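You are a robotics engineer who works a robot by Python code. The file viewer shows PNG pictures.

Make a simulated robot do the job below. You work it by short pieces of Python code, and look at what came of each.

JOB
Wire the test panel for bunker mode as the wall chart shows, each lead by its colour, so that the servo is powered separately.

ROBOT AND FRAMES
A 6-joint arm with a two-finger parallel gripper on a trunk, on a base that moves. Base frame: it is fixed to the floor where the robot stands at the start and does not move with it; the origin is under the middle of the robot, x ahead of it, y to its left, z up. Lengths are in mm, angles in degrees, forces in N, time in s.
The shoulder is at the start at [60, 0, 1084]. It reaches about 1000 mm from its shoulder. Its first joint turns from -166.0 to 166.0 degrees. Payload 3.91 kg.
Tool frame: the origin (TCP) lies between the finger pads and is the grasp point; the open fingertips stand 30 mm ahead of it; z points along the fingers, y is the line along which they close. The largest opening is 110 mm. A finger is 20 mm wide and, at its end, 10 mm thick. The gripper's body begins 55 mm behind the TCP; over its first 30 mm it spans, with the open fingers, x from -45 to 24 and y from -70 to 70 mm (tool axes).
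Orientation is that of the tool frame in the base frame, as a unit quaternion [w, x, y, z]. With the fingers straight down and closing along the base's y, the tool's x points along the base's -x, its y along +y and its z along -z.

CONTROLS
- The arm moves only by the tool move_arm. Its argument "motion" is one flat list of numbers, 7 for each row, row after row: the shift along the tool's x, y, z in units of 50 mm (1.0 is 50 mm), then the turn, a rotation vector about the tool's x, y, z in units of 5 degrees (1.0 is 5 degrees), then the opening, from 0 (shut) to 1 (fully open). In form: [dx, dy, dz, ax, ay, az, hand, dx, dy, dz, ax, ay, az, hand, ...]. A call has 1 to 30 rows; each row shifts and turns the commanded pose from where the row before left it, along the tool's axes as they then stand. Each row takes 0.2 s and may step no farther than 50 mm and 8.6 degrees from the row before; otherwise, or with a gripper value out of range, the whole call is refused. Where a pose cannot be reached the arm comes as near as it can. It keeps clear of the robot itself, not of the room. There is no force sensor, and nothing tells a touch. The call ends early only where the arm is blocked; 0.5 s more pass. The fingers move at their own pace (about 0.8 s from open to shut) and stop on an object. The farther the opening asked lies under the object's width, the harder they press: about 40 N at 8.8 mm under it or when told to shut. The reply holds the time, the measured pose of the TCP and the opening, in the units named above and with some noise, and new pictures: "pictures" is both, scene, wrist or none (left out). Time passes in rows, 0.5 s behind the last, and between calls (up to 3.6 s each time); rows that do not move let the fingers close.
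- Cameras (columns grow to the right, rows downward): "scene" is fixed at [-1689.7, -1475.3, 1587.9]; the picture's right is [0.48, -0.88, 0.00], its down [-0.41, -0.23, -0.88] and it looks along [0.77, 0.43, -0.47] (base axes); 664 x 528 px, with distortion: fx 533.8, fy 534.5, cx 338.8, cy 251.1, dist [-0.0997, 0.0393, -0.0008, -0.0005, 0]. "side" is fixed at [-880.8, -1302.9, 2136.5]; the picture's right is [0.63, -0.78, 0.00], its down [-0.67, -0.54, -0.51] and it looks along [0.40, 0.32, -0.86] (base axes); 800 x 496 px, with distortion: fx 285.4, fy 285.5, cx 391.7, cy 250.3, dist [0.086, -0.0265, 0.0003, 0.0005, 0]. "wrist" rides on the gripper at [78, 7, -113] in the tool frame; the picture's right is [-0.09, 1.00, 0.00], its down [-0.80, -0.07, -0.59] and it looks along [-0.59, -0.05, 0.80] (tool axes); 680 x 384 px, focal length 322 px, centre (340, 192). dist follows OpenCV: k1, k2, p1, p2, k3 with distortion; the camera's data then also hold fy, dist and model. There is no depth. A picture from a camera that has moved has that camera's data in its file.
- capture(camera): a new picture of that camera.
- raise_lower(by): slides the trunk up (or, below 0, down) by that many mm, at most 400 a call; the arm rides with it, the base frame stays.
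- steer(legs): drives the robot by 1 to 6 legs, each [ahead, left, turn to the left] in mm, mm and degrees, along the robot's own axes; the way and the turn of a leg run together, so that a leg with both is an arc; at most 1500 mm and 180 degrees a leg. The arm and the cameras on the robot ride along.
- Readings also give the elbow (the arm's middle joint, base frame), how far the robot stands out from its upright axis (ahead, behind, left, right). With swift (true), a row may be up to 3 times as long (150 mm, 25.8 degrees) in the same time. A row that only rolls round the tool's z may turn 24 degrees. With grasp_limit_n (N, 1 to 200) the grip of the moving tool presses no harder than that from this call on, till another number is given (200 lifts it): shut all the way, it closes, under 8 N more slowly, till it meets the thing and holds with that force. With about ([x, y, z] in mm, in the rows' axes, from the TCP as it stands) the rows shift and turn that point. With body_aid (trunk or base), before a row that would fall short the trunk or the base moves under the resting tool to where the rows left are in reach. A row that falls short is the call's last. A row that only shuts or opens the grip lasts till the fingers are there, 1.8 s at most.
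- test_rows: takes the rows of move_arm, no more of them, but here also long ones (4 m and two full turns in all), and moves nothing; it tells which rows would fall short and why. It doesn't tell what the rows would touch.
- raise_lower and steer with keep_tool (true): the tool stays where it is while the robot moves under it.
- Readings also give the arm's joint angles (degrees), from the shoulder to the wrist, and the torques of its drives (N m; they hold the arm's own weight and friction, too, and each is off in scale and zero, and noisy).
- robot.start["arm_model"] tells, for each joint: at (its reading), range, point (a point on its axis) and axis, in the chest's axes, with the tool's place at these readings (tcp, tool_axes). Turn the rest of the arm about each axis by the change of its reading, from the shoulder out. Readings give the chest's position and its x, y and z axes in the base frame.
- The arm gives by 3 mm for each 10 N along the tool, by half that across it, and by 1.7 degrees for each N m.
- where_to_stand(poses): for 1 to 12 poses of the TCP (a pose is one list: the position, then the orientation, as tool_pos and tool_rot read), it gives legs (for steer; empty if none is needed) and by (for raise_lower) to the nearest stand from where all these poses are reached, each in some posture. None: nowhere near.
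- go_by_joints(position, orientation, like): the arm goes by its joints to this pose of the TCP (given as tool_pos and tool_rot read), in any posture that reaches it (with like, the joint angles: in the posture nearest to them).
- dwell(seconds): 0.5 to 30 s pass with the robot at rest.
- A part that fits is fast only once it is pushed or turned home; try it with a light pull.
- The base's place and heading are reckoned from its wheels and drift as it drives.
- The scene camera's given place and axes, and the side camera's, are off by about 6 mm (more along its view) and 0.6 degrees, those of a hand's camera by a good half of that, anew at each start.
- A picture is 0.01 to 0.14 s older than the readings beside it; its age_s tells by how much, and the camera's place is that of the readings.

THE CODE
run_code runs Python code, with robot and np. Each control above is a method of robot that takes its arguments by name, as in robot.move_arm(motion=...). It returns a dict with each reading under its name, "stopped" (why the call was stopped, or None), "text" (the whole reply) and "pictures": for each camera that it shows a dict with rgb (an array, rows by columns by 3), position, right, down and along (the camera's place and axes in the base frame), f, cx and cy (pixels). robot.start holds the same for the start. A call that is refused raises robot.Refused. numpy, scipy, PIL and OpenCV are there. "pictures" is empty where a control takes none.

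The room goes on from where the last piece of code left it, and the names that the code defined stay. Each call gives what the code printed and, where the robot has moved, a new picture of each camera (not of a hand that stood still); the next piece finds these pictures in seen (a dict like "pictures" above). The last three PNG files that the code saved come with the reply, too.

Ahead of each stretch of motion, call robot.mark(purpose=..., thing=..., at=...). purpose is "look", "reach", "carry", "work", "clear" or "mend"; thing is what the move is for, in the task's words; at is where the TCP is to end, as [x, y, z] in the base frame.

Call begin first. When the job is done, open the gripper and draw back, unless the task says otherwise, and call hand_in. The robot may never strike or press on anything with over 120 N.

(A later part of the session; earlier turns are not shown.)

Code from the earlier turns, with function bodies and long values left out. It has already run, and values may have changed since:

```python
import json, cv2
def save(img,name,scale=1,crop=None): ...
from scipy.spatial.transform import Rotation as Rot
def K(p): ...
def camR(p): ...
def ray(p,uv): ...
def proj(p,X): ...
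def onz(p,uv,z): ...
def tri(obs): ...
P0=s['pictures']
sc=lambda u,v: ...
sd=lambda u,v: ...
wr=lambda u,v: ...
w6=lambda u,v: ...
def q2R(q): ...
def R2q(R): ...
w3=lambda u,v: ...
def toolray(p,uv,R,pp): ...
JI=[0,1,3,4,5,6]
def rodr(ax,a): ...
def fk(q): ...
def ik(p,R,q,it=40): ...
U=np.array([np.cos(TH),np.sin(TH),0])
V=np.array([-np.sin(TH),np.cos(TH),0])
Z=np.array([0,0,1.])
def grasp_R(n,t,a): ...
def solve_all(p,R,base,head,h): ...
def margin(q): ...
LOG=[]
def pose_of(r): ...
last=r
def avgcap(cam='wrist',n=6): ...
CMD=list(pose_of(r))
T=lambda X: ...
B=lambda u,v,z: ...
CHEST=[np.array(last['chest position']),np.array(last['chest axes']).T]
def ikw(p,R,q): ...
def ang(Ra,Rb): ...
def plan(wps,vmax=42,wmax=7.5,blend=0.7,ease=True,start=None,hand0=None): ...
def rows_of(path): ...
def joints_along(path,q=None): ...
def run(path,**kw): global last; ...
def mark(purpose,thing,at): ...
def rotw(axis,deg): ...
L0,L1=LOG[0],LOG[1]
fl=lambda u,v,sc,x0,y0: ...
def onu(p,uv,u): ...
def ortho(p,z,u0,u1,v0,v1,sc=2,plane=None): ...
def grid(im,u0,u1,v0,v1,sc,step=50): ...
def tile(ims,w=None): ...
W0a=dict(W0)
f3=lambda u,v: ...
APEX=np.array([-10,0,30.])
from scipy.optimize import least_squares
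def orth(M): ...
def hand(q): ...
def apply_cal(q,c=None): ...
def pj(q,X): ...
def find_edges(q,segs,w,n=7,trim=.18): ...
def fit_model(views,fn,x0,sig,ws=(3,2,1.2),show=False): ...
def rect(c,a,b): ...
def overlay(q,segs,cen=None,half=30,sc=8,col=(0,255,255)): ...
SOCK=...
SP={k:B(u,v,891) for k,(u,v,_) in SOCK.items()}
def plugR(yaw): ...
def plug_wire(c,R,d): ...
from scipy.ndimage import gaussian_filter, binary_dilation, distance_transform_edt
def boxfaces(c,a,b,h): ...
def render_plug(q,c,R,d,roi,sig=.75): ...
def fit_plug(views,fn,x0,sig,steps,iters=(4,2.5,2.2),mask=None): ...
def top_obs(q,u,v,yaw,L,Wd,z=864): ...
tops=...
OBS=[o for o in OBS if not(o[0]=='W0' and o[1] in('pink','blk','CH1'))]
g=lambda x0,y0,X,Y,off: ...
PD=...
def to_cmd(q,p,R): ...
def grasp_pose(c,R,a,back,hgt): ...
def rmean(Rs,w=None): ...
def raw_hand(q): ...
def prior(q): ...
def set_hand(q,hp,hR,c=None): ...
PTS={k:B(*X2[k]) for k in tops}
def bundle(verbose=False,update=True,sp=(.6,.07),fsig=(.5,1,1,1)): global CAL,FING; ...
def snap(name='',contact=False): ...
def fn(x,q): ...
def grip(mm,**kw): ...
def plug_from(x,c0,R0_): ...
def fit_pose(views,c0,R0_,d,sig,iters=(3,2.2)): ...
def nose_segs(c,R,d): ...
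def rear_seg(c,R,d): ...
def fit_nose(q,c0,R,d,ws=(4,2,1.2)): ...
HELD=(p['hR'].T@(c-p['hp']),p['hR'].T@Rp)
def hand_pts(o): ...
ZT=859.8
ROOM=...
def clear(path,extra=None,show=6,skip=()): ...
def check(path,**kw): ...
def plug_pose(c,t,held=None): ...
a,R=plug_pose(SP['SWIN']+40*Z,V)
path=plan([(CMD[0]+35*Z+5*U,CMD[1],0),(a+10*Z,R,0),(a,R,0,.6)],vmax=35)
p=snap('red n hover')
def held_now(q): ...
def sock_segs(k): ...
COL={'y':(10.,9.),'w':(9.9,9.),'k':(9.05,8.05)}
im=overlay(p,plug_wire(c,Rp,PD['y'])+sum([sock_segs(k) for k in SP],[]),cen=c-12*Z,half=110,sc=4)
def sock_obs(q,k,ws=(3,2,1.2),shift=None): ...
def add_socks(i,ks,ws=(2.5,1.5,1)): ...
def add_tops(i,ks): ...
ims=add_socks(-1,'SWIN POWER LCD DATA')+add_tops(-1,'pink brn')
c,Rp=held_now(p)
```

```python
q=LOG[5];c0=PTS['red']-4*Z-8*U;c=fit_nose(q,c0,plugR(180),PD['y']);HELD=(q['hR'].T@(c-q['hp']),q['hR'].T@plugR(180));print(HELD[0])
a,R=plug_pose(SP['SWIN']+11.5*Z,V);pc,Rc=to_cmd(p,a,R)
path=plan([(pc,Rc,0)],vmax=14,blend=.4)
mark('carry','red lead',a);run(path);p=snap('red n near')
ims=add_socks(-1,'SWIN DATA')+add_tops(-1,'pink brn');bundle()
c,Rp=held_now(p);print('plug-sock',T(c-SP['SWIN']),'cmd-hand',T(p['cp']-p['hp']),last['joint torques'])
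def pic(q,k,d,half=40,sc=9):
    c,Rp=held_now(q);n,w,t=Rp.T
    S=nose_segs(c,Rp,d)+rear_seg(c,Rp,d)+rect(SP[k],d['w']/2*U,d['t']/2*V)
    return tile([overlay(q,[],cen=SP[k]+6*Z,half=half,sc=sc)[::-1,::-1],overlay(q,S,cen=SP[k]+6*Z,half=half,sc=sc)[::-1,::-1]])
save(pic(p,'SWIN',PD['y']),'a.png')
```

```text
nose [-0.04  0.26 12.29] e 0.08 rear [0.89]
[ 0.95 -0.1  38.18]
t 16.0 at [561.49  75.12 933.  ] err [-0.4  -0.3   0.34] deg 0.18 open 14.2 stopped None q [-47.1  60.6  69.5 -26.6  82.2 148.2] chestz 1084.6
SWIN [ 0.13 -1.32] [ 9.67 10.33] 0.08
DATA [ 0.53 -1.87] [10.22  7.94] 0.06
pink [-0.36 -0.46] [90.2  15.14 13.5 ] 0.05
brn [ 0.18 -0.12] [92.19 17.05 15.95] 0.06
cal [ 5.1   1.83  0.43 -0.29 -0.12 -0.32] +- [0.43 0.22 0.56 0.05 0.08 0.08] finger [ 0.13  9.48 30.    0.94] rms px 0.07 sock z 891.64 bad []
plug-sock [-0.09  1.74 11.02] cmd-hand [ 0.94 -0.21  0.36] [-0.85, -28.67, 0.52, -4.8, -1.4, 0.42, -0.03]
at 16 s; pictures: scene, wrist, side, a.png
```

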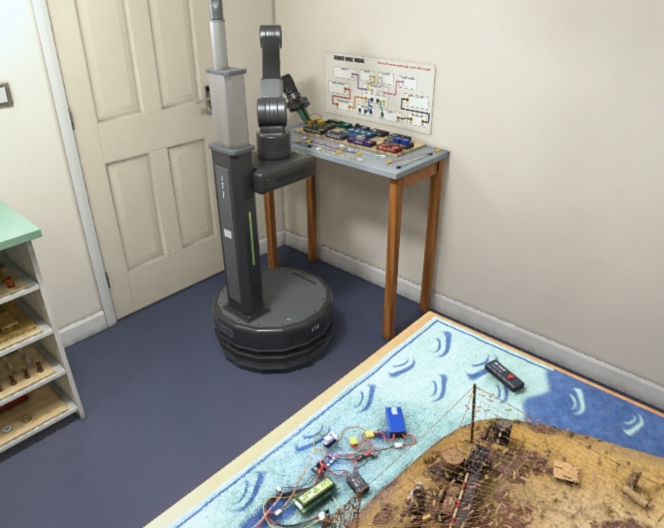

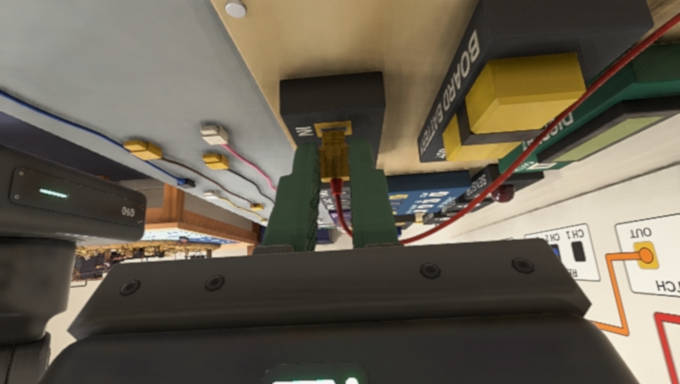

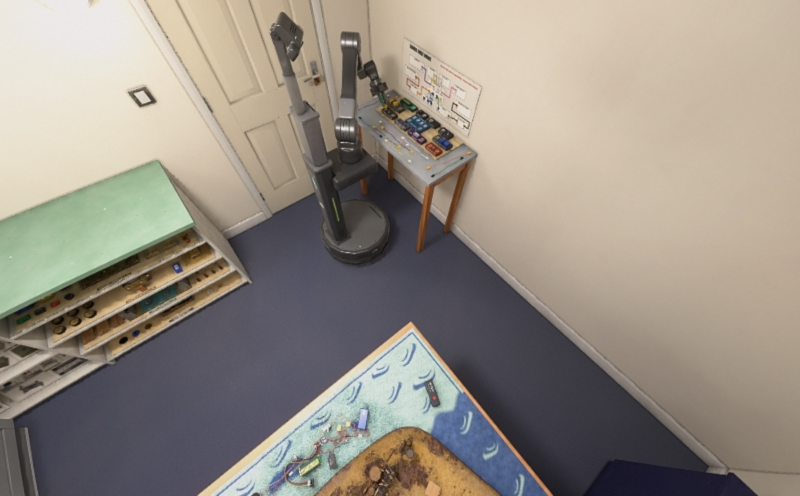

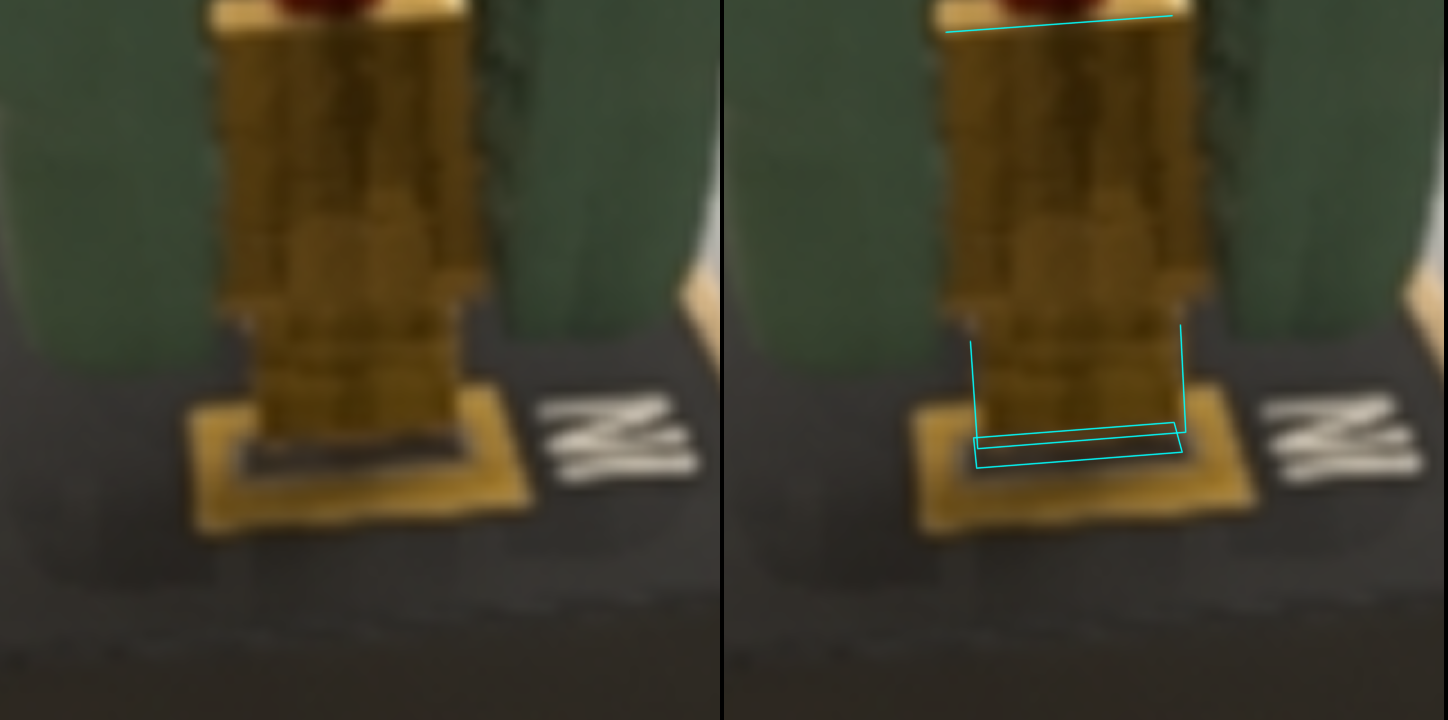

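```python
COL={'y':(9.8,8.85),'w':(9.85,9.),'k':(9.05,8.05)}
def sock_obs_part(q,k,ws=(2.5,1.5,1)):
    z=SP[k][2];a,b=COL[SOCK[k][2]];c0=T(SP[k])[:2];sg=np.sign((q['position']-SP[k])@V)
    def fn(x,q):
        c=B(x[0],x[1],z);nr=c+sg*b*V;fr=c-sg*b*V*.6
        return [(nr-a*U,nr+a*U),(nr-a*U,fr-a*U),(nr+a*U,fr+a*U)]
    x,e=fit_model([q],fn,c0,[10,10],ws);return pj(q,B(x[0],x[1],z))[0],x,e
OBS=[o for o in OBS if not(o[0]==7 and o[1] in('SWIN','DATA'))]
for i in(6,7):
    uv,x,e=sock_obs_part(LOG[i],'SWIN');print(i,x-T(SP['SWIN'])[:2],e)
OBS.append((7,'SWIN',uv));bundle(True)
for i in(6,7):
    q=LOG[i];c,Rp=held_now(q);print('plug-sock',T(c-SP['SWIN']),'cmd-hand',T(q['cp']-q['hp']),'tp-hand',T(q['tp']-q['hp']),'cam-hand',T(raw_hand(q)[0]-q['hp']))
fit_nose(p,c,Rp,PD['y'],(1.5,1))
save(tile([overlay(LOG[i],[],cen=held_now(LOG[i])[0],half=32,sc=9) for i in(5,6,7)]),'a.png')
```

```text
6 [-0.01  0.04] 0.17556916619633314
7 [0.01 1.37] 0.3322318744404001
cal [ 5.02  1.91  0.5  -0.26 -0.09 -0.32] +- [0.43 0.23 0.55 0.06 0.08 0.08] finger [ 0.12  9.48 30.08  0.93] rms px 0.07 sock z 891.28 bad []
0 [-0.05 -0.01 -0.19] [ 0.01  0.01 -0.01]
2 [-0.55 -0.57  0.11] [-0.01  0.03  0.07]
3 [-0.06 -0.56 -0.07] [-0.02  0.02  0.01]
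4 [ 0.02  0.79 -0.16] [ 0.    0.02 -0.02]
5 [0.23 0.48 0.49] [ 0.01 -0.29 -0.05]
6 [ 0.21 -0.06  0.15] [-0.    0.03  0.04]
7 [-0.01  0.04  0.02] [ 0.01 -0.01 -0.02]
W0 [ 0.56  0.05 -0.78] [-0.11 -0.01 -0.19]
{'AUX': [618.9, -250.8, 891.3], 'BAT': [648.2, -4.0, 891.4], 'CH1': [555.3, -102.1, 891.3], 'CH2': [555.6, -138.3, 891.3], 'CH3': [555.6, -174.2, 891.3], 'DATA': [727.6, -53.7, 891.2], 'IR': [662.9, -177.8, 891.3], 'LCD': [662.7, -140.8, 891.3], 'POWER': [618.6, -141.0, 891.3], 'ROUT': [562.5, -415.4, 891.3], 'SBAT': [649.4, -387.2, 891.3], 'SENS': [730.0, -165.5, 891.2], 'SIG': [555.8, -244.2, 891.3], 'SPOW': [556.2, -339.8, 891.3], 'SWIN': [561.0, 49.9, 891.2], 'SWOUT': [561.1, -32.3, 891.4], 'blk': [446.2, -63.5, 866.9], 'brn': [404.5, -25.1, 867.2], 'pink': [469.7, -6.5, 866.9], 'pur': [410.9, 195.7, 868.0], 'red': [432.8, 148.7, 867.9]}
plug-sock [-1.14 -1.89 40.61] cmd-hand [0.85 1.41 0.15] tp-hand [-0.33 -0.79 -0.95] cam-hand [-0.46  0.04  0.36]
plug-sock [-0.03  1.45 11.53] cmd-hand [0.88 0.1  0.2 ] tp-hand [ 0.49 -0.19  0.54] cam-hand [-0.63  0.48 -0.81]
nose [ 0.08  0.2  11.99] e 0.28 rear [-0.08]
at 16 s; pictures: a.png
```

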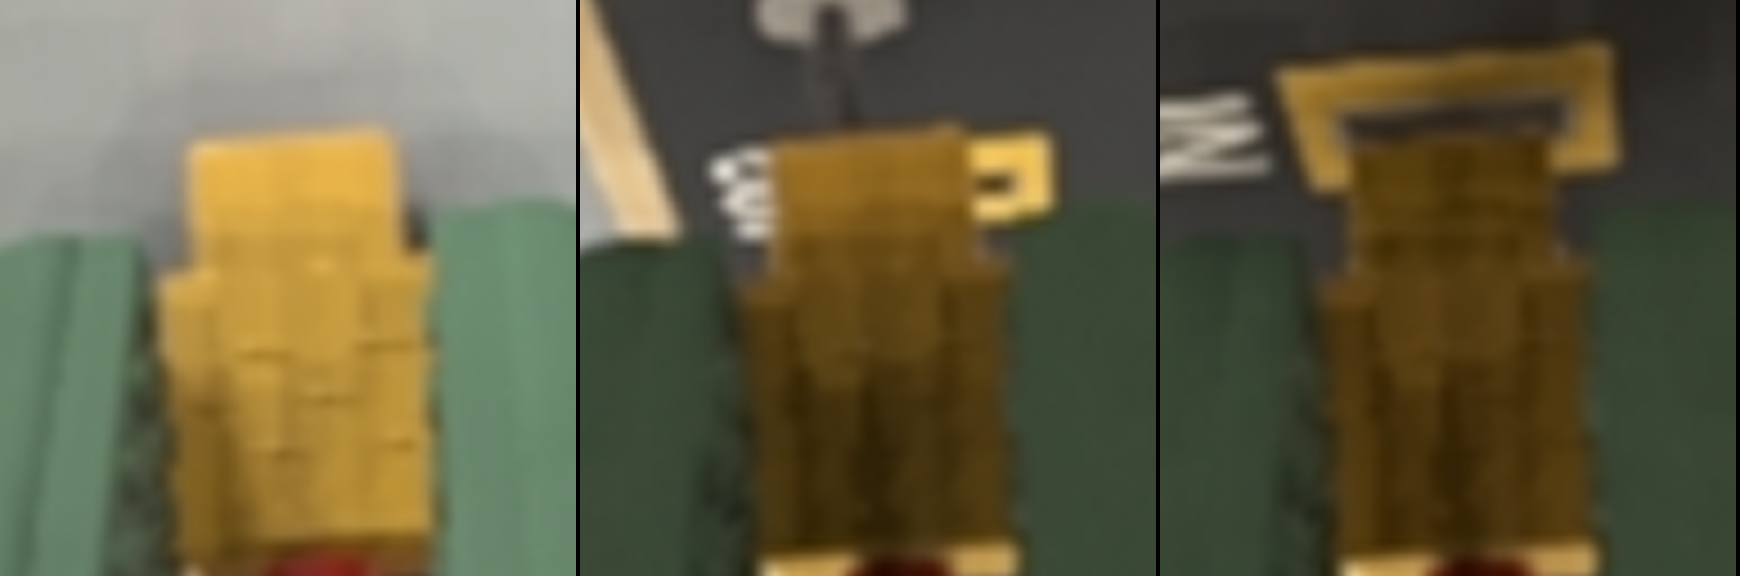

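```python
a,R=plug_pose(SP['SWIN'],V);pc,Rc=to_cmd(p,a,R);pc=pc+.15*V
path=[(pc+h*Z,Rc,0) for h in(11,9.6,8,6,4,3)]
mark('work','red lead',a+3*Z);run(path);p=snap('red n in',True)
def report(q,k):
    c,Rp=held_now(q);print('plug-sock',T(c-SP[k]),'cmd-hand',T(q['cp']-q['hp']),'tilt',T(Rot.from_matrix(q['hR']@q['cR'].T).as_rotvec(degrees=True)),'torq',last['joint torques'])
report(p,'SWIN');uv,x,e=sock_obs_part(p,'SWIN');OBS.append((8,'SWIN',uv));add_tops(-1,'pink brn');bundle();report(p,'SWIN')
save(pic(p,'SWIN',PD['y'],32,9),'a.png')
```

```text
t 17.8 at [562.22  73.75 926.6 ] err [ 0.31 -0.4   2.49] deg 0.38 open 14.2 stopped None q [-47.1  61.4  69.5 -27.   82.1 148.5] chestz 1084.7
plug-sock [1.   0.48 5.58] cmd-hand [-0.06 -0.44 -2.21] tilt [-0.32  0.    0.17] torq [-1.49, -25.02, 1.44, -3.58, -0.42, -0.39, -0.06]
pink [0.91 1.59] [90.71 15.07 13.4 ] 0.07
brn [1.73 1.9 ] [94.45 17.   15.74] 0.08
cal [ 4.95  1.92  0.49 -0.25 -0.1  -0.32] +- [0.42 0.22 0.54 0.06 0.08 0.08] finger [ 0.05  9.48 30.03  0.92] rms px 0.07 sock z 891.20 bad []
plug-sock [0.38 0.24 5.95] cmd-hand [ 0.36 -0.19 -2.47] tilt [-0.34  0.02  0.18] torq [-1.49, -25.02, 1.44, -3.58, -0.42, -0.39, -0.06]
at 18 s; pictures: scene, wrist, side, a.png
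```

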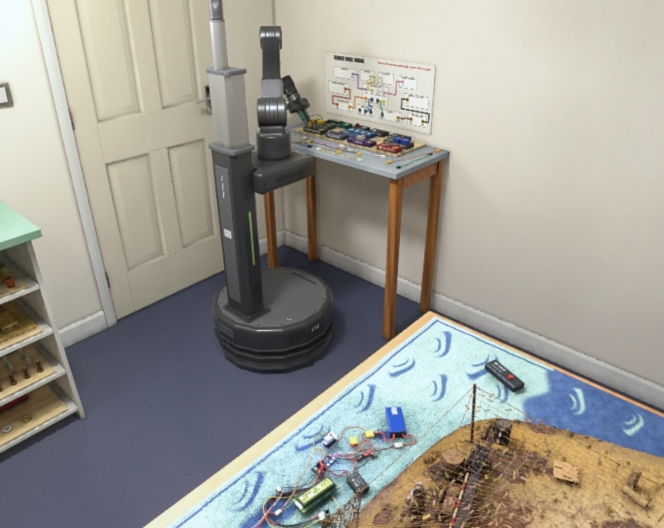

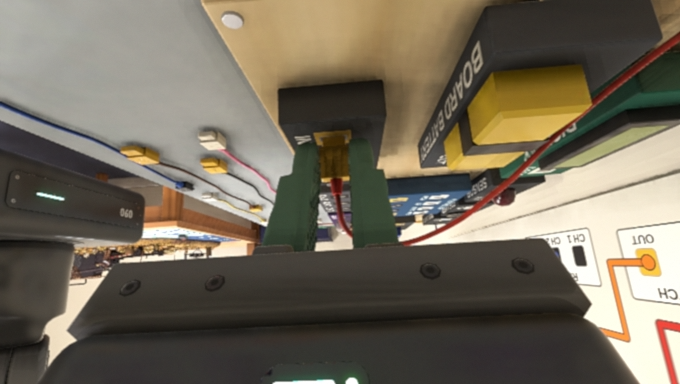

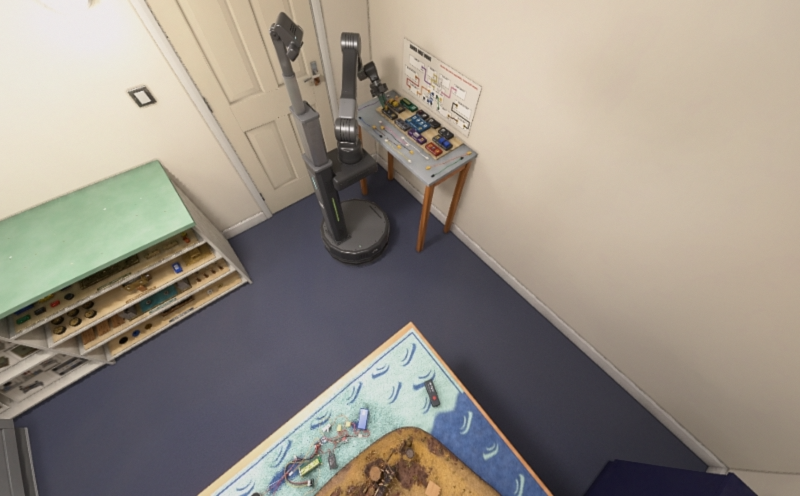

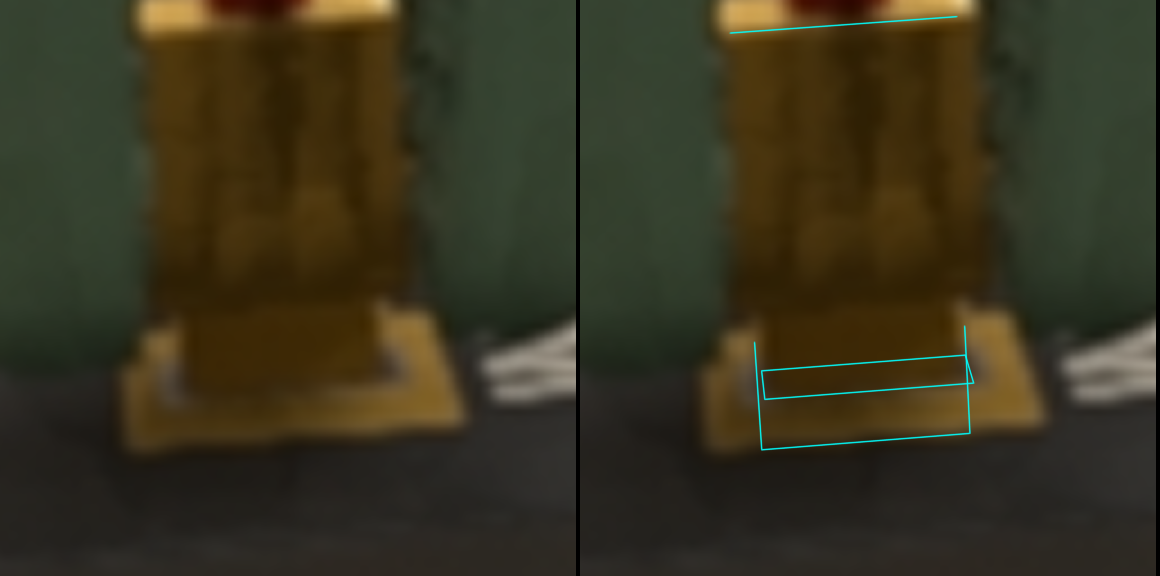

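```python
path=[(pc+h*Z,Rc,0) for h in(1,-1,-3,-4.5)]
mark('work','red lead',a);run(path);p=snap('red n push',True)
def locate(q,obs,sp=(.6,.1)):
    """hand pose from the map and this picture"""
    P0_,R0_=prior(q);X=np.array([SP[k] if k in SP else PTS[k] for k,uv in obs]);UV=np.array([uv for k,uv in obs])
    def res(x):
        set_hand(q,P0_+x[:3],Rot.from_rotvec(x[3:],degrees=True).as_matrix()@R0_)
        return np.r_[((pj(q,X)-UV)/.2).ravel(),x/([sp[0]]*3+[sp[1]]*3)]
    o=least_squares(res,np.zeros(6),loss='soft_l1');res(o.x);return o.fun[:-6]*.2
def loc(q,part='',full='',tp='',verbose=True):
    for it in range(2):
        obs=[(k,sock_obs_part(q,k)[0]) for k in part.split()]+[(k,sock_obs(q,k,(2.5,1.5,1))[0]) for k in full.split()]
        for k in tp.split():
            u,v,z=T(PTS[k]);obs.append((k,top_obs(q,u,v,*tops[k][2:],z=z)[0]))
        r=locate(q,obs)
    if verbose: print('loc res',r.round(1),'shift',T(q['hp']-prior(q)[0]))
    return obs
loc(p,'SWIN','','pink brn');report(p,'SWIN')
save(pic(p,'SWIN',PD['y'],32,9),'a.png')
```

```text
t 18.8 at [561.95  73.99 920.6 ] err [ 0.05 -0.16  3.99] deg 0.50 open 14.2 stopped None q [-47.1  62.   69.4 -27.1  81.7 148.8] chestz 1084.5
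loc res [-0.2  0.   0.9 -0.1 -0.   0. ] shift [-1.13 -1.14 -0.18]
plug-sock [-1.12 -1.11 -0.18] cmd-hand [ 1.91  1.11 -3.79] tilt [-0.45  0.01  0.26] torq [-0.75, -23.0, 0.87, -3.12, -0.13, -0.95, -0.02]
at 19 s; pictures: scene, wrist, side, a.png
```

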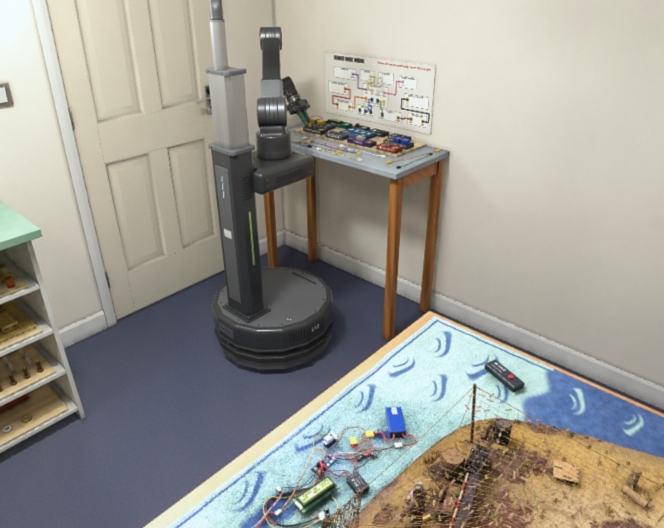

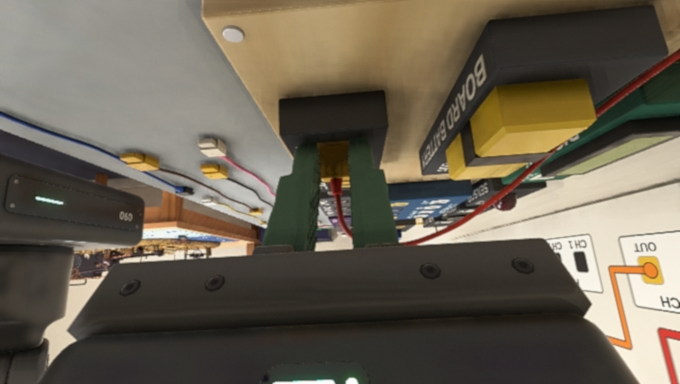

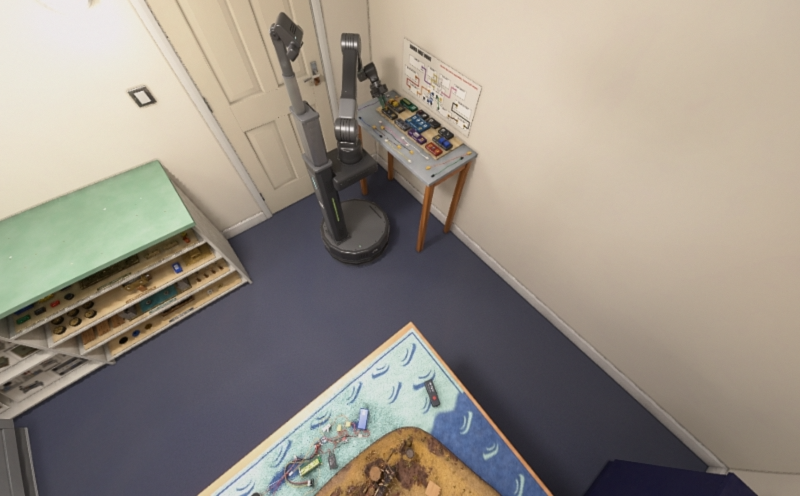

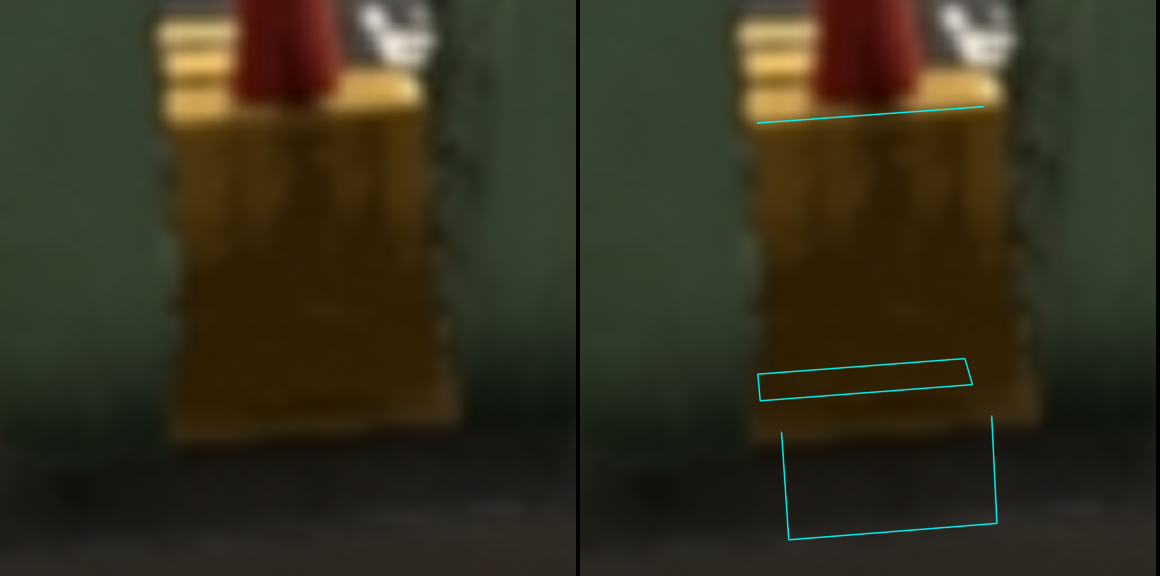

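```python
def zread(q,k): 
    a,_=prior(q);return T(a+q['hR']@HELD[0]-SP[k])
def rear_gap(q,k,d):
    """height of the plug's front face above the socket, from the plug's rear edge and the collar's near edge"""
    c,Rp=held_now(q);x,e=fit_model([q],lambda y,q:rear_seg(c+Rp[:,0]*y[0],Rp,d),[0],[5],(2,1))
    a,b=COL[SOCK[k][2]];sg=np.sign((q['position']-SP[k])@V)
    y,e2=fit_model([q],lambda y,q:[(SP[k]+sg*b*V-a*.7*U+y[0]*Z,SP[k]+sg*b*V+a*.7*U+y[0]*Z)],[0],[5],(2.5,1))
    return 'slip %.2f gap %.2f'%(x[0],(c-SP[k])[2]-x[0]-y[0])
for i in(7,8,9): print(i,rear_gap(LOG[i],'SWIN',PD['y']))
run([(pc+h*Z,Rc,0) for h in(-6.5,-8)]);p=snap('red n push2',True);report(p,'SWIN');print(rear_gap(p,'SWIN',PD['y']));im1=pic(p,'SWIN',PD['y'],32,6)
run([(pc+h*Z,Rc,0) for h in(-4,0,1.8)]);p=snap('red n pull',True);report(p,'SWIN');print(rear_gap(p,'SWIN',PD['y']))
save(tile([im1,pic(p,'SWIN',PD['y'],32,6)]),'a.png')
```

```text
7 slip -0.19 gap 11.76
8 slip -0.16 gap 6.18
9 slip -0.18 gap 0.05
t 19.4 at [561.95  73.99 920.6 ] err [ 0.05 -0.16  7.49] deg 0.69 open 14.3 stopped None q [-47.2  62.3  69.  -27.1  82.  148.7] chestz 1084.6
plug-sock [ 0.42  0.14 -0.2 ] cmd-hand [ 0.33 -0.23 -7.2 ] tilt [-0.62  0.04  0.22] torq [-2.64, -18.29, 0.53, -3.28, 0.95, -2.79, 0.11]
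slip -0.17 gap 0.48
t 20.3 at [562.14  73.63 920.9 ] err [ 0.24 -0.52 -2.01] deg 0.35 open 14.2 stopped None q [-47.   61.6  69.6 -26.6  81.4 148.5] chestz 1083.9
plug-sock [ 0.11  0.32 -0.24] cmd-hand [ 0.43 -0.02  2.31] tilt [0.15 0.32 0.06] torq [-1.2, -31.77, 0.86, -5.62, -2.24, 1.05, -0.01]
slip -0.18 gap 0.64
at 20 s; pictures: scene, wrist, side, a.png
```

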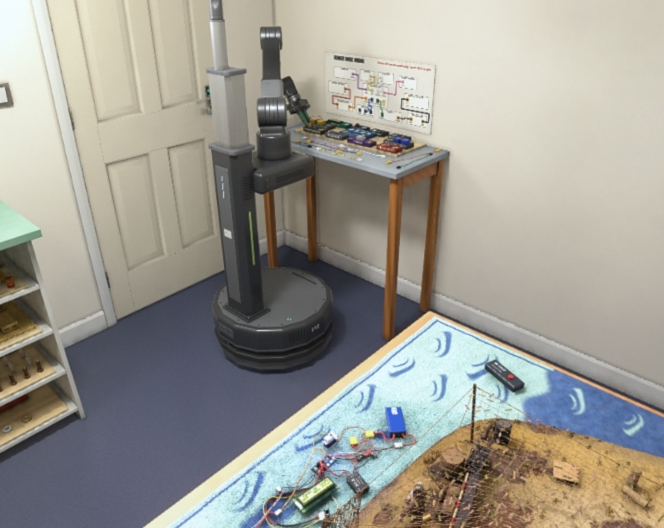

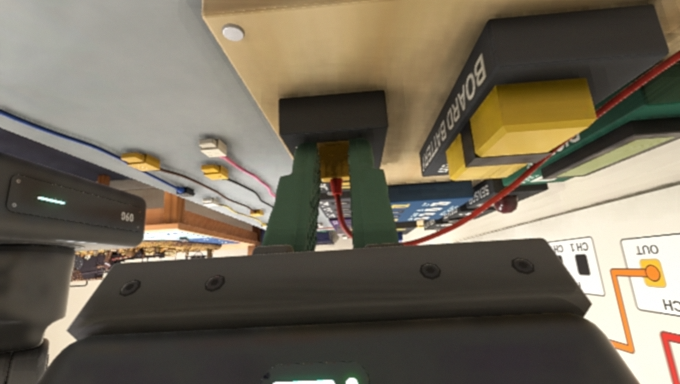

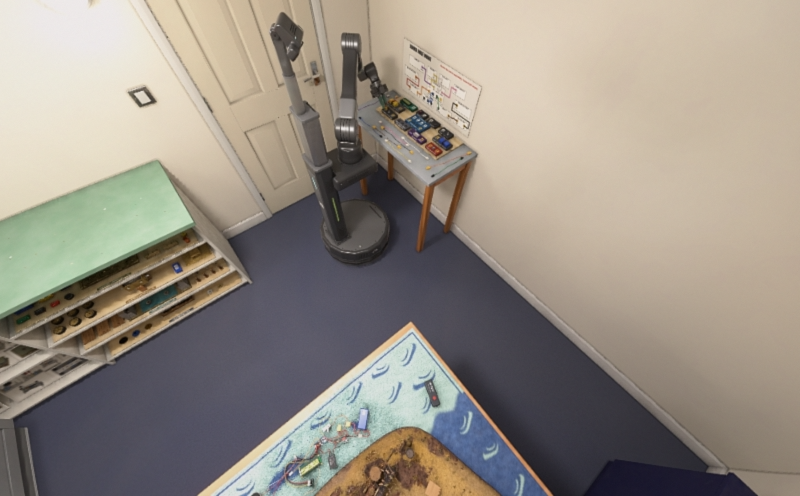

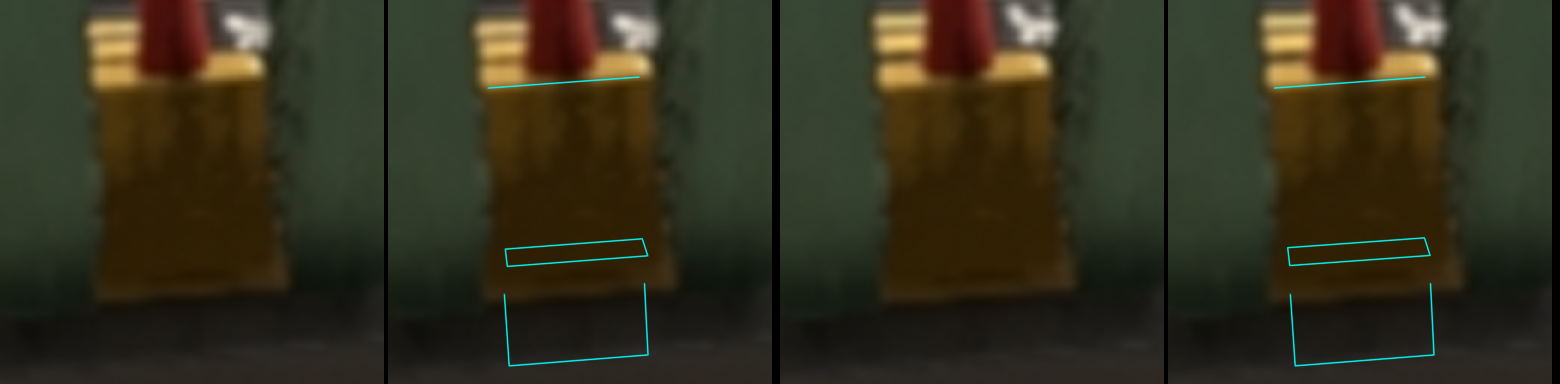

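```python
SIDE0=P0['side'];SCENE0=P0['scene']
# align the fixed cameras with the map, from start-picture points
def fitcam(cam,prs):
    X=np.array([a for a,b in prs]);UV=np.array([b for a,b in prs]);c=dict(cam)
    def res(x):
        c['position']=cam['position']+x[:3];R=Rot.from_rotvec(x[3:],degrees=True).as_matrix()@orth(camR(cam));c['right'],c['down'],c['along']=R.T
        return np.r_[(proj(c,X)-UV).ravel()/.3,x/[8,8,8,.6,.6,.6]]
    o=least_squares(res,np.zeros(6),loss='soft_l1');res(o.x);print(o.x,np.abs(o.fun[:-6]*.3).max());return {k:c[k] for k in('position','right','down','along')}
prs=[(PTS['red']-3*U-2*Z,sd(200,556)),(PTS['pur']-2*U-2*Z,sd(160,543)),(PTS['pink']+2*V-2*Z,sd(302,609)),(PTS['blk']+3*V-2*Z,sd(317,645)),(PTS['brn']+3*V-2*Z,sd(266,642)),(SP['SBAT'],sd(646,706)),(SP['LCD'],sd(508,585)),(B(491,-225,865),sd(438,708)),(B(470,-296,865),sd(463,749))]
SIDEFIX=fitcam(SIDE0,prs)
def side(n=10):
    q=avgcap('side',n);q.update(SIDEFIX);return q
def ortho2(p,z,u0,u1,v0,v1,sc=2):
    us=np.arange(u1,u0,-1/sc);vs=np.arange(v1,v0,-1/sc);VV,UU=np.meshgrid(vs,us)
    m=proj(p,(UU[...,None]*U+VV[...,None]*V+z*Z).reshape(-1,3)).reshape(*UU.shape,2).astype(np.float32)
    return cv2.remap(p['rgb'],m[...,0].copy(),m[...,1].copy(),cv2.INTER_CUBIC)
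def sideview(box=(330,800,-680,260),sc=1.2,z=865):
    return grid(ortho2(side(),z,*box,sc=sc),*box,sc)
save(sideview(),'a.png')
```

```text
[-0.52  2.3  -0.67 -0.35  0.06  0.21] 0.41431093288296955
at 20 s; pictures: a.png
```

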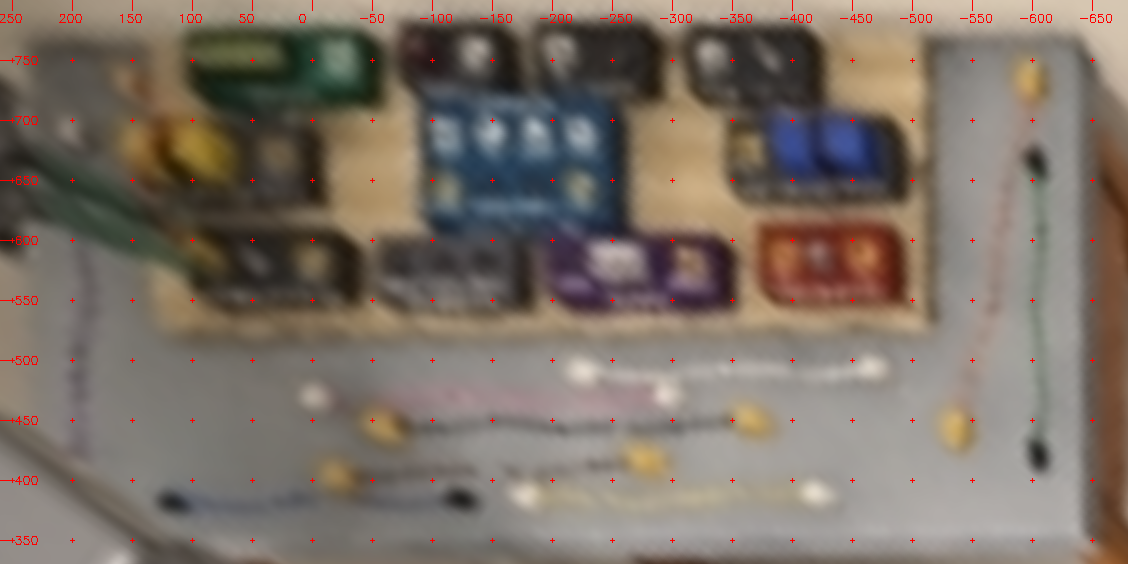

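```python
def fkw(q):
    pp,RR,_,_=fk(q);Rc_=orth(CHEST[1]);return CHEST[0]+Rc_@pp,Rc_@RR
def via_joints(pa,Ra,qa,pb,Rb,qb,n=8,lift=0):
    """waypoints: the turn follows the joints, the TCP goes nearly straight"""
    out=[]
    for f in np.arange(1,n+1)/n:
        R=fkw(qa+(qb-qa)*f)[1] if f<1 else Rb
        out.append((pa+(pb-pa)*f+lift*np.sin(np.pi*f)*Z,R,None))
    return out
qnow=lambda:np.array(last['joint angles'])[JI]
a0=pc.copy();Rr=Rc.copy()
w1=a0-55*Rr[:,2];w2=w1+70*Z-10*U
Rg=grasp_R(plugR(20)[:,0],Z,48);pH=B(705,140,ZT+120)-Rg@APEX
qa,_=ikw(w2,Rr,qnow());qb,ok=ikw(pH,Rg,np.array([-41,60,70,-88,29,-61.]));print(qa,qb,ok)
path1=[(a0,Rr,27/110)]
path=plan([(w1,Rr,None,.8),(w2,Rr,32/110)]+via_joints(w2,Rr,qa,pH,Rg,qb,lift=15),wmax=8.2,start=(a0,Rr),hand0=27/110);check(path[2:])
print(joints_along(path)[::4].round())
```

```text
[-50.07  54.34  63.07 -24.96  95.04 145.  ] [-34.49  47.82  87.47 -69.67  10.11 -99.88] True
36 rows; nan 0 end q [ -34.   48.   87.  -70.   10. -100.] margin [114.  60.  61.  91.  21.  26.] max step [1. 3. 1. 2. 3. 9.]
  clear [(45.1, 'finger', 'wall', 35), (65.0, 'wrist', 'lwall', 1), (70.5, 'cam', 'wall', 35), (76.9, 'finger', 'bat', 0), (77.5, 'body', 'wall', 35), (78.8, 'finger', 'swmod', 0)]
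[[-48.  61.  68. -26.  84. 148.]
 [-50.  54.  64. -27.  93. 137.]
 [-50.  51.  68. -32.  83. 106.]
 [-50.  49.  72. -37.  74.  77.]
 [-49.  48.  77. -42.  64.  48.]
 [-47.  47.  81. -48.  53.  20.]
 [-45.  46.  84. -54.  43.  -8.]
 [-42.  46.  87. -61.  32. -36.]
 [-38.  46.  88. -68.  21. -63.]
 [-35.  48.  88. -72.  11. -93.]]
at 20 s; pictures: none, as the robot has not moved
```

```python
for yaw in(0,20,35,50):
    for a_ in(45,55):
        Rg=grasp_R(plugR(yaw)[:,0],Z,a_);print(yaw,a_,ikw(B(720,145,ZT+1)-Rg@APEX,Rg,qb)[0].round(),end='; ')
print()
Rg=grasp_R(plugR(15)[:,0],Z,56);pH=B(705,140,ZT+105)-Rg@APEX
qb,ok=ikw(pH,Rg,np.array([-41,60,70,-60,29,-100.]));print(qb)
path=plan([(w1,Rr,None,.8),(w2,Rr,32/110)]+via_joints(w2,Rr,qa,pH,Rg,qb,lift=25),wmax=8.2,start=(a0,Rr),hand0=27/110);check(path[2:])
mark('clear','red lead',w1);run([(a0,Rr,27/110)]*2+path[:3])
mark('reach','red lead',pH);run(path[3:]);p=snap('red f look')
box=(600,780,20,240)
save(grid(ortho(p,867,*box,sc=4),*box,4,20),'a.png')
```

```text
0 45 [ -36.   63.   83. -100.   25.  -52.]; 0 55 [-38.  63.  76. -61.  24. -89.]; 20 45 [ -26.   61.   82. -154.    9.  -22.]; 20 55 [ -35.   61.   80.  -59.    9. -109.]; 35 45 [ -19.   59.   74. -209.   -0.   17.]; 35 55 [ -24.   61.   79. -129.   -8.  -60.]; 50 45 [ -27.   62.   84.  -63.  -19. -136.]; 50 55 [ -22.   62.   78. -116.  -18.  -86.]; 
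[ -38.07   50.06   77.78  -32.7    23.66 -130.24]
37 rows; nan 0 end q [ -38.   50.   78.  -33.   24. -130.] margin [114.  60.  61. 131.  21.  26.] max step [1. 3. 1. 1. 3. 8.]
  clear [(45.3, 'finger', 'wall', 36), (49.9, 'cam', 'wall', 36), (65.5, 'wrist', 'lwall', 1), (68.2, 'finger', 'bat', 32), (71.4, 'body', 'wall', 36), (72.9, 'back', 'wall', 36)]
t 22.3 at [556.48 110.3  994.5 ] err [-0.8   1.15  0.74] deg 0.27 open 29.3 stopped None q [-49.8  57.6  63.5 -25.2  91.6 146.2] chestz 1084.2
t 26.3 at [ 622.23  122.93 1038.6 ] err [-1.62 -0.82 -0.38] deg 0.34 open 32.2 stopped None q [-45.4  47.7  69.8 -27.7  64.4   6.6] chestz 1084.2
t 30.2 at [696.69 136.97 995.6 ] err [-0.12 -0.83  0.34] deg 0.16 open 32.2 stopped None q [ -38.    49.9   78.1  -33.5   23.6 -129.5] chestz 1083.4
at 30 s; pictures: scene, wrist, side, a.png
```

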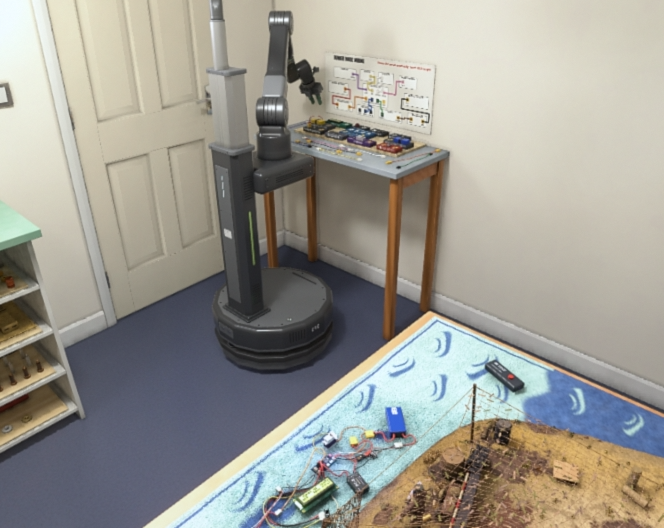

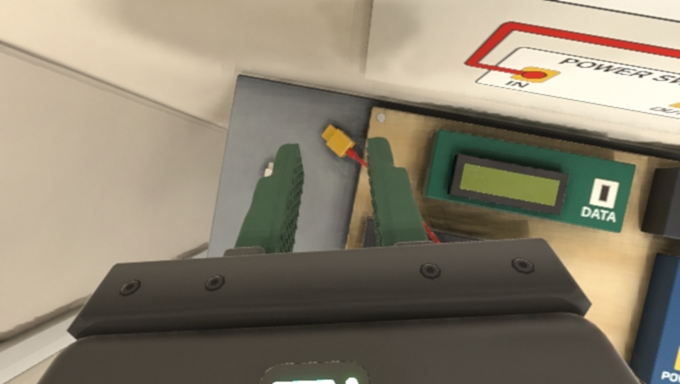

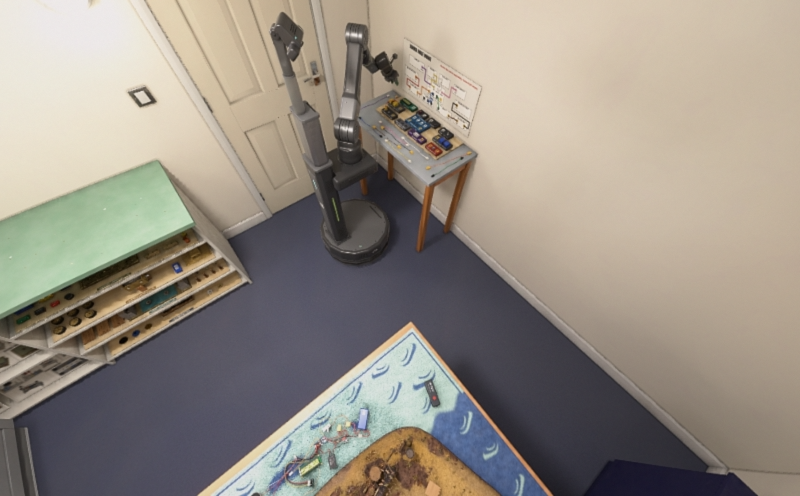

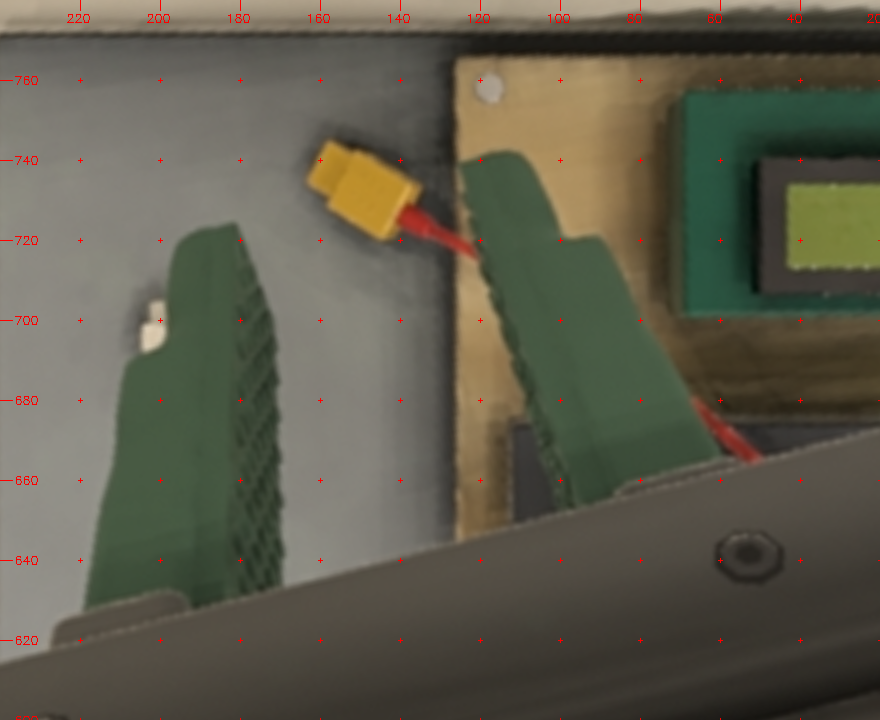

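```python
ZT=859.8
def plugR3(yaw,pitch,roll): return plugR(yaw)@Rot.from_euler('YX',[pitch,roll],degrees=True).as_matrix()   # pitch>0: nose down
def rest_pose(x,d,z0):
    R=plugR3(*x[2:5]);c=B(x[0],x[1],0);low=min(s_[0][2] for s_ in plug_wire(c,R,d));return c+(z0-low)*Z,R,d
def green_mask(q,dil=2):
    a=q['rgb'].astype(int);m=(a[...,1]>a[...,0]+12)&(a[...,1]>a[...,2]+8);return ~binary_dilation(m,iterations=dil)
def fit_rest(views,u,v,yaw,d,z0=None,pitches=(0,15,30),roll=0,sig=(5,5,10,20,10),mask=green_mask):
    z0=ZT if z0 is None else z0;out=[]
    for ph in pitches:
        x,e=fit_plug(views,lambda x:rest_pose(x,d,z0),[u,v,yaw,ph,roll],sig,[.15,.15,.7,1.5,1.5],iters=(3.5,2.2),mask=mask);print(x,'%.2f'%e);out.append((e,x))
    x=min(out,key=lambda a:a[0])[1];return rest_pose(x,d,z0)[:2]
PD['y']=dict(W=16,L=16.5,Tk=8,w=12.2,l=9,t=4.4)
loc(p,'','DATA')
c,Rp=fit_rest([p],736,155,57,PD['y'])
save(tile([overlay(p,[],cen=c-4*Rp[:,0],half=28,sc=10),overlay(p,plug_wire(c,Rp,PD['y']),cen=c-4*Rp[:,0],half=28,sc=10)]),'a.png')
save(sideview((450,800,-150,260),2),'b.png')
```

```text
loc res [0. 0.] shift [-0.6  -0.49  0.28]
[734.74 152.79  57.43   8.16   0.79] 8.09
[734.78 152.45  57.78  10.12 -12.43] 7.20
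[734.75 152.43  57.7    9.76 -12.33] 7.12
at 30 s; pictures: a.png, b.png
```

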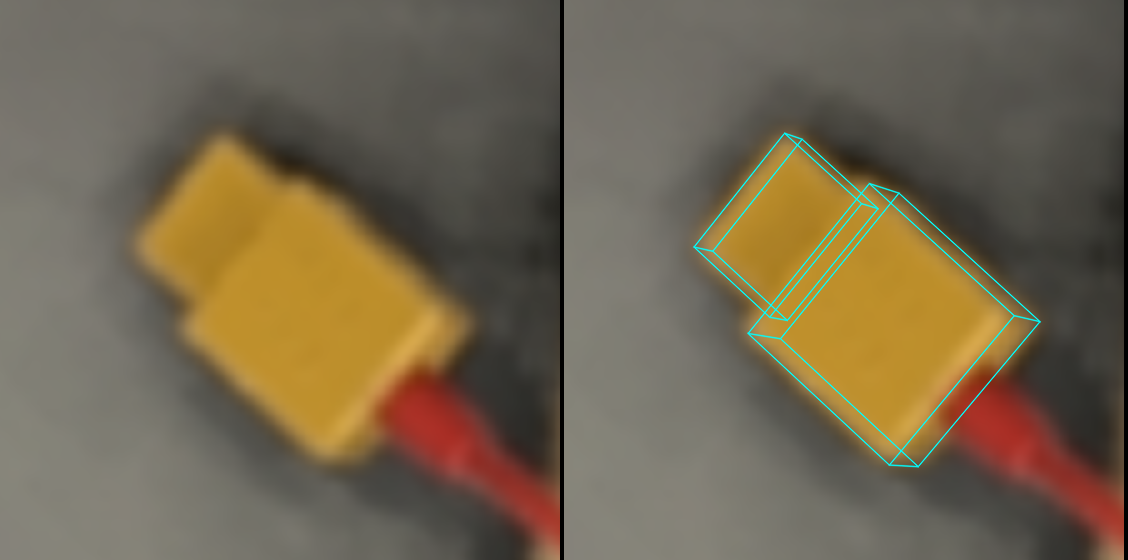

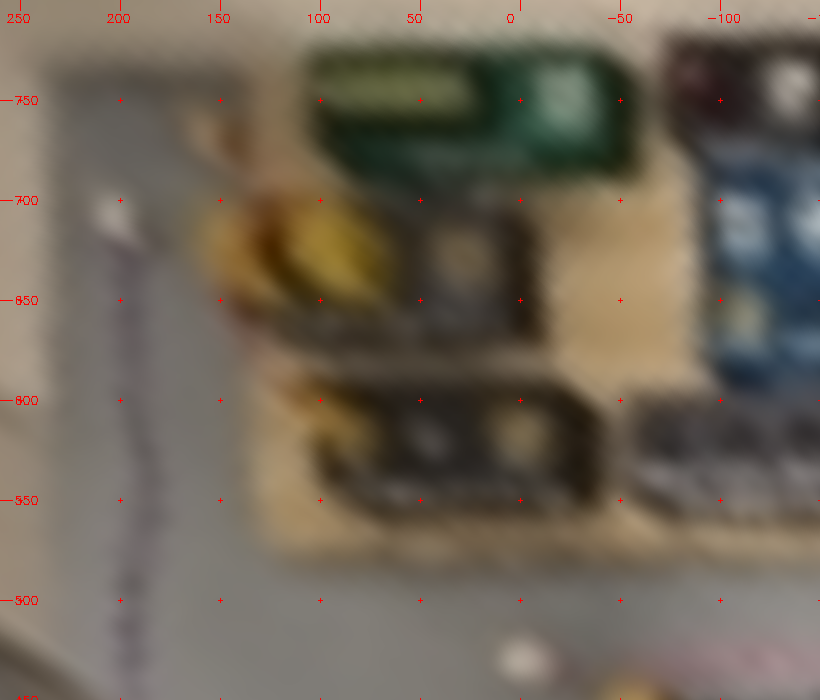

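```python
d=PD['y']
for yaw in(57,50,44):
  for a_ in(40,45):
    c,Rp,_=rest_pose([734.8,152.6,yaw,12,0],d,ZT);pg,Rg=grasp_pose(c,Rp,a_,14.5,-3.6)
    qg,ok=ikw(pg,Rg,np.array([-22,62,78,-116,-18,-86.]));qh,ok2=ikw(pg+30*Z,Rg,qg)
    print(yaw,a_,qg.round(),qh.round(),ok,ok2,clear([(pg,Rg,23/110)],show=5))
```

```text
57 40 [ -21.   63.   78. -108.  -23. -101.] [ -20.   60.   78. -115.  -24.  -94.] True True [(0.1, 'finger', 'board', 0), (2.7, 'body', 'bat', 0), (3.5, 'finger', 'table', 0), (9.7, 'body', 'lcd', 0), (10.8, 'body', 'wall', 0)]
57 45 [ -20.   63.   73. -129.  -26.  -81.] [ -19.   60.   73. -134.  -28.  -76.] True True [(0.6, 'finger', 'board', 0), (3.5, 'finger', 'table', 0), (6.4, 'back', 'wall', 0), (6.5, 'body', 'wall', 0), (9.5, 'body', 'bat', 0)]
50 40 [ -23.   62.   80. -100.  -17. -101.] [ -22.   59.   80. -111.  -18.  -91.] True True [(-0.6, 'finger', 'board', 0), (2.7, 'body', 'bat', 0), (3.5, 'finger', 'table', 0), (9.7, 'body', 'lcd', 0), (16.7, 'body', 'batmod', 0)]
50 45 [ -21.   62.   75. -130.  -21.  -73.] [ -20.   59.   74. -136.  -23.  -67.] True True [(-0.1, 'finger', 'board', 0), (3.5, 'finger', 'table', 0), (9.5, 'body', 'bat', 0), (13.3, 'cam', 'wall', 0), (14.0, 'body', 'wall', 0)]
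44 40 [ -25.   61.   82.  -92.  -12. -103.] [ -24.   58.   81. -108.  -13.  -88.] True True [(-0.8, 'finger', 'board', 0), (2.7, 'body', 'bat', 0), (3.5, 'finger', 'table', 0), (10.7, 'body', 'lcd', 0), (16.7, 'body', 'batmod', 0)]
44 45 [ -22.   62.   76. -134.  -17.  -64.] [ -21.   59.   75. -141.  -20.  -57.] True True [(-0.4, 'finger', 'board', 0), (3.5, 'finger', 'table', 0), (9.5, 'body', 'bat', 0), (15.9, 'cam', 'wall', 0), (16.6, 'body', 'lcd', 0)]
at 30 s; pictures: none, as the robot has not moved
```

```python
c,Rp,_=rest_pose([734.8,152.6,53,12,0],d,ZT);pg,Rg=grasp_pose(c+2.5*Rp[:,1],Rp,43,14.5,-3.6)
ph=pg+32*Z;qh,ok=ikw(ph,Rg,np.array([-20,60,76,-125,-22,-80.]));qa,_=ikw(*CMD,qnow());print(qa,qh,ok)
n=13;ff=np.arange(1,n+1)/n;ff=.5*ff+.5*(3*ff**2-2*ff**3)
path=[(*fkw(qa+(qh-qa)*f),(32-6*f)/110) for f in ff];path[-1]=(ph,Rg,26/110)
print([T(a[0]).round().tolist() for a in path]);check(path)
print(joints_along(path).round())
```

```text
[ -38.13   50.13   77.54  -32.55   23.84 -130.4 ] [ -20.31   58.98   76.18 -127.03  -23.01  -78.58] True
[[709.0, 137.0, 1000.0], [723.0, 137.0, 1005.0], [737.0, 138.0, 1010.0], [750.0, 142.0, 1014.0], [759.0, 146.0, 1015.0], [765.0, 151.0, 1012.0], [765.0, 155.0, 1006.0], [762.0, 157.0, 995.0], [755.0, 157.0, 981.0], [746.0, 154.0, 966.0], [736.0, 149.0, 951.0], [726.0, 142.0, 937.0], [718.0, 135.0, 926.0]]
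13 rows; nan 0 end q [ -20.   59.   76. -127.  -23.  -79.] margin [127.  59.  74.  37.  92.  44.] max step [2. 1. 0. 9. 5. 5.]
  clear [(-30.3, 'finger', 'wall', 6), (-4.0, 'body', 'wall', 7), (4.1, 'back', 'wall', 8), (7.3, 'cam', 'wall', 7), (24.7, 'finger', 'board', 12), (35.5, 'finger', 'table', 12)]
[[ -37.   51.   77.  -37.   22. -128.]
 [ -36.   51.   77.  -43.   19. -125.]
 [ -35.   52.   77.  -50.   15. -121.]
 [ -33.   52.   77.  -58.   11. -117.]
 [ -32.   53.   77.  -66.    7. -112.]
 [ -30.   54.   77.  -75.    3. -107.]
 [ -28.   55.   77.  -84.   -2. -102.]
 [ -27.   56.   77.  -93.   -6.  -97.]
 [ -25.   57.   77. -102.  -11.  -92.]
 [ -24.   57.   76. -110.  -14.  -88.]
 [ -22.   58.   76. -117.  -18.  -84.]
 [ -21.   59.   76. -123.  -21.  -81.]
 [ -20.   59.   76. -127.  -23.  -79.]]
at 30 s; pictures: none, as the robot has not moved
```

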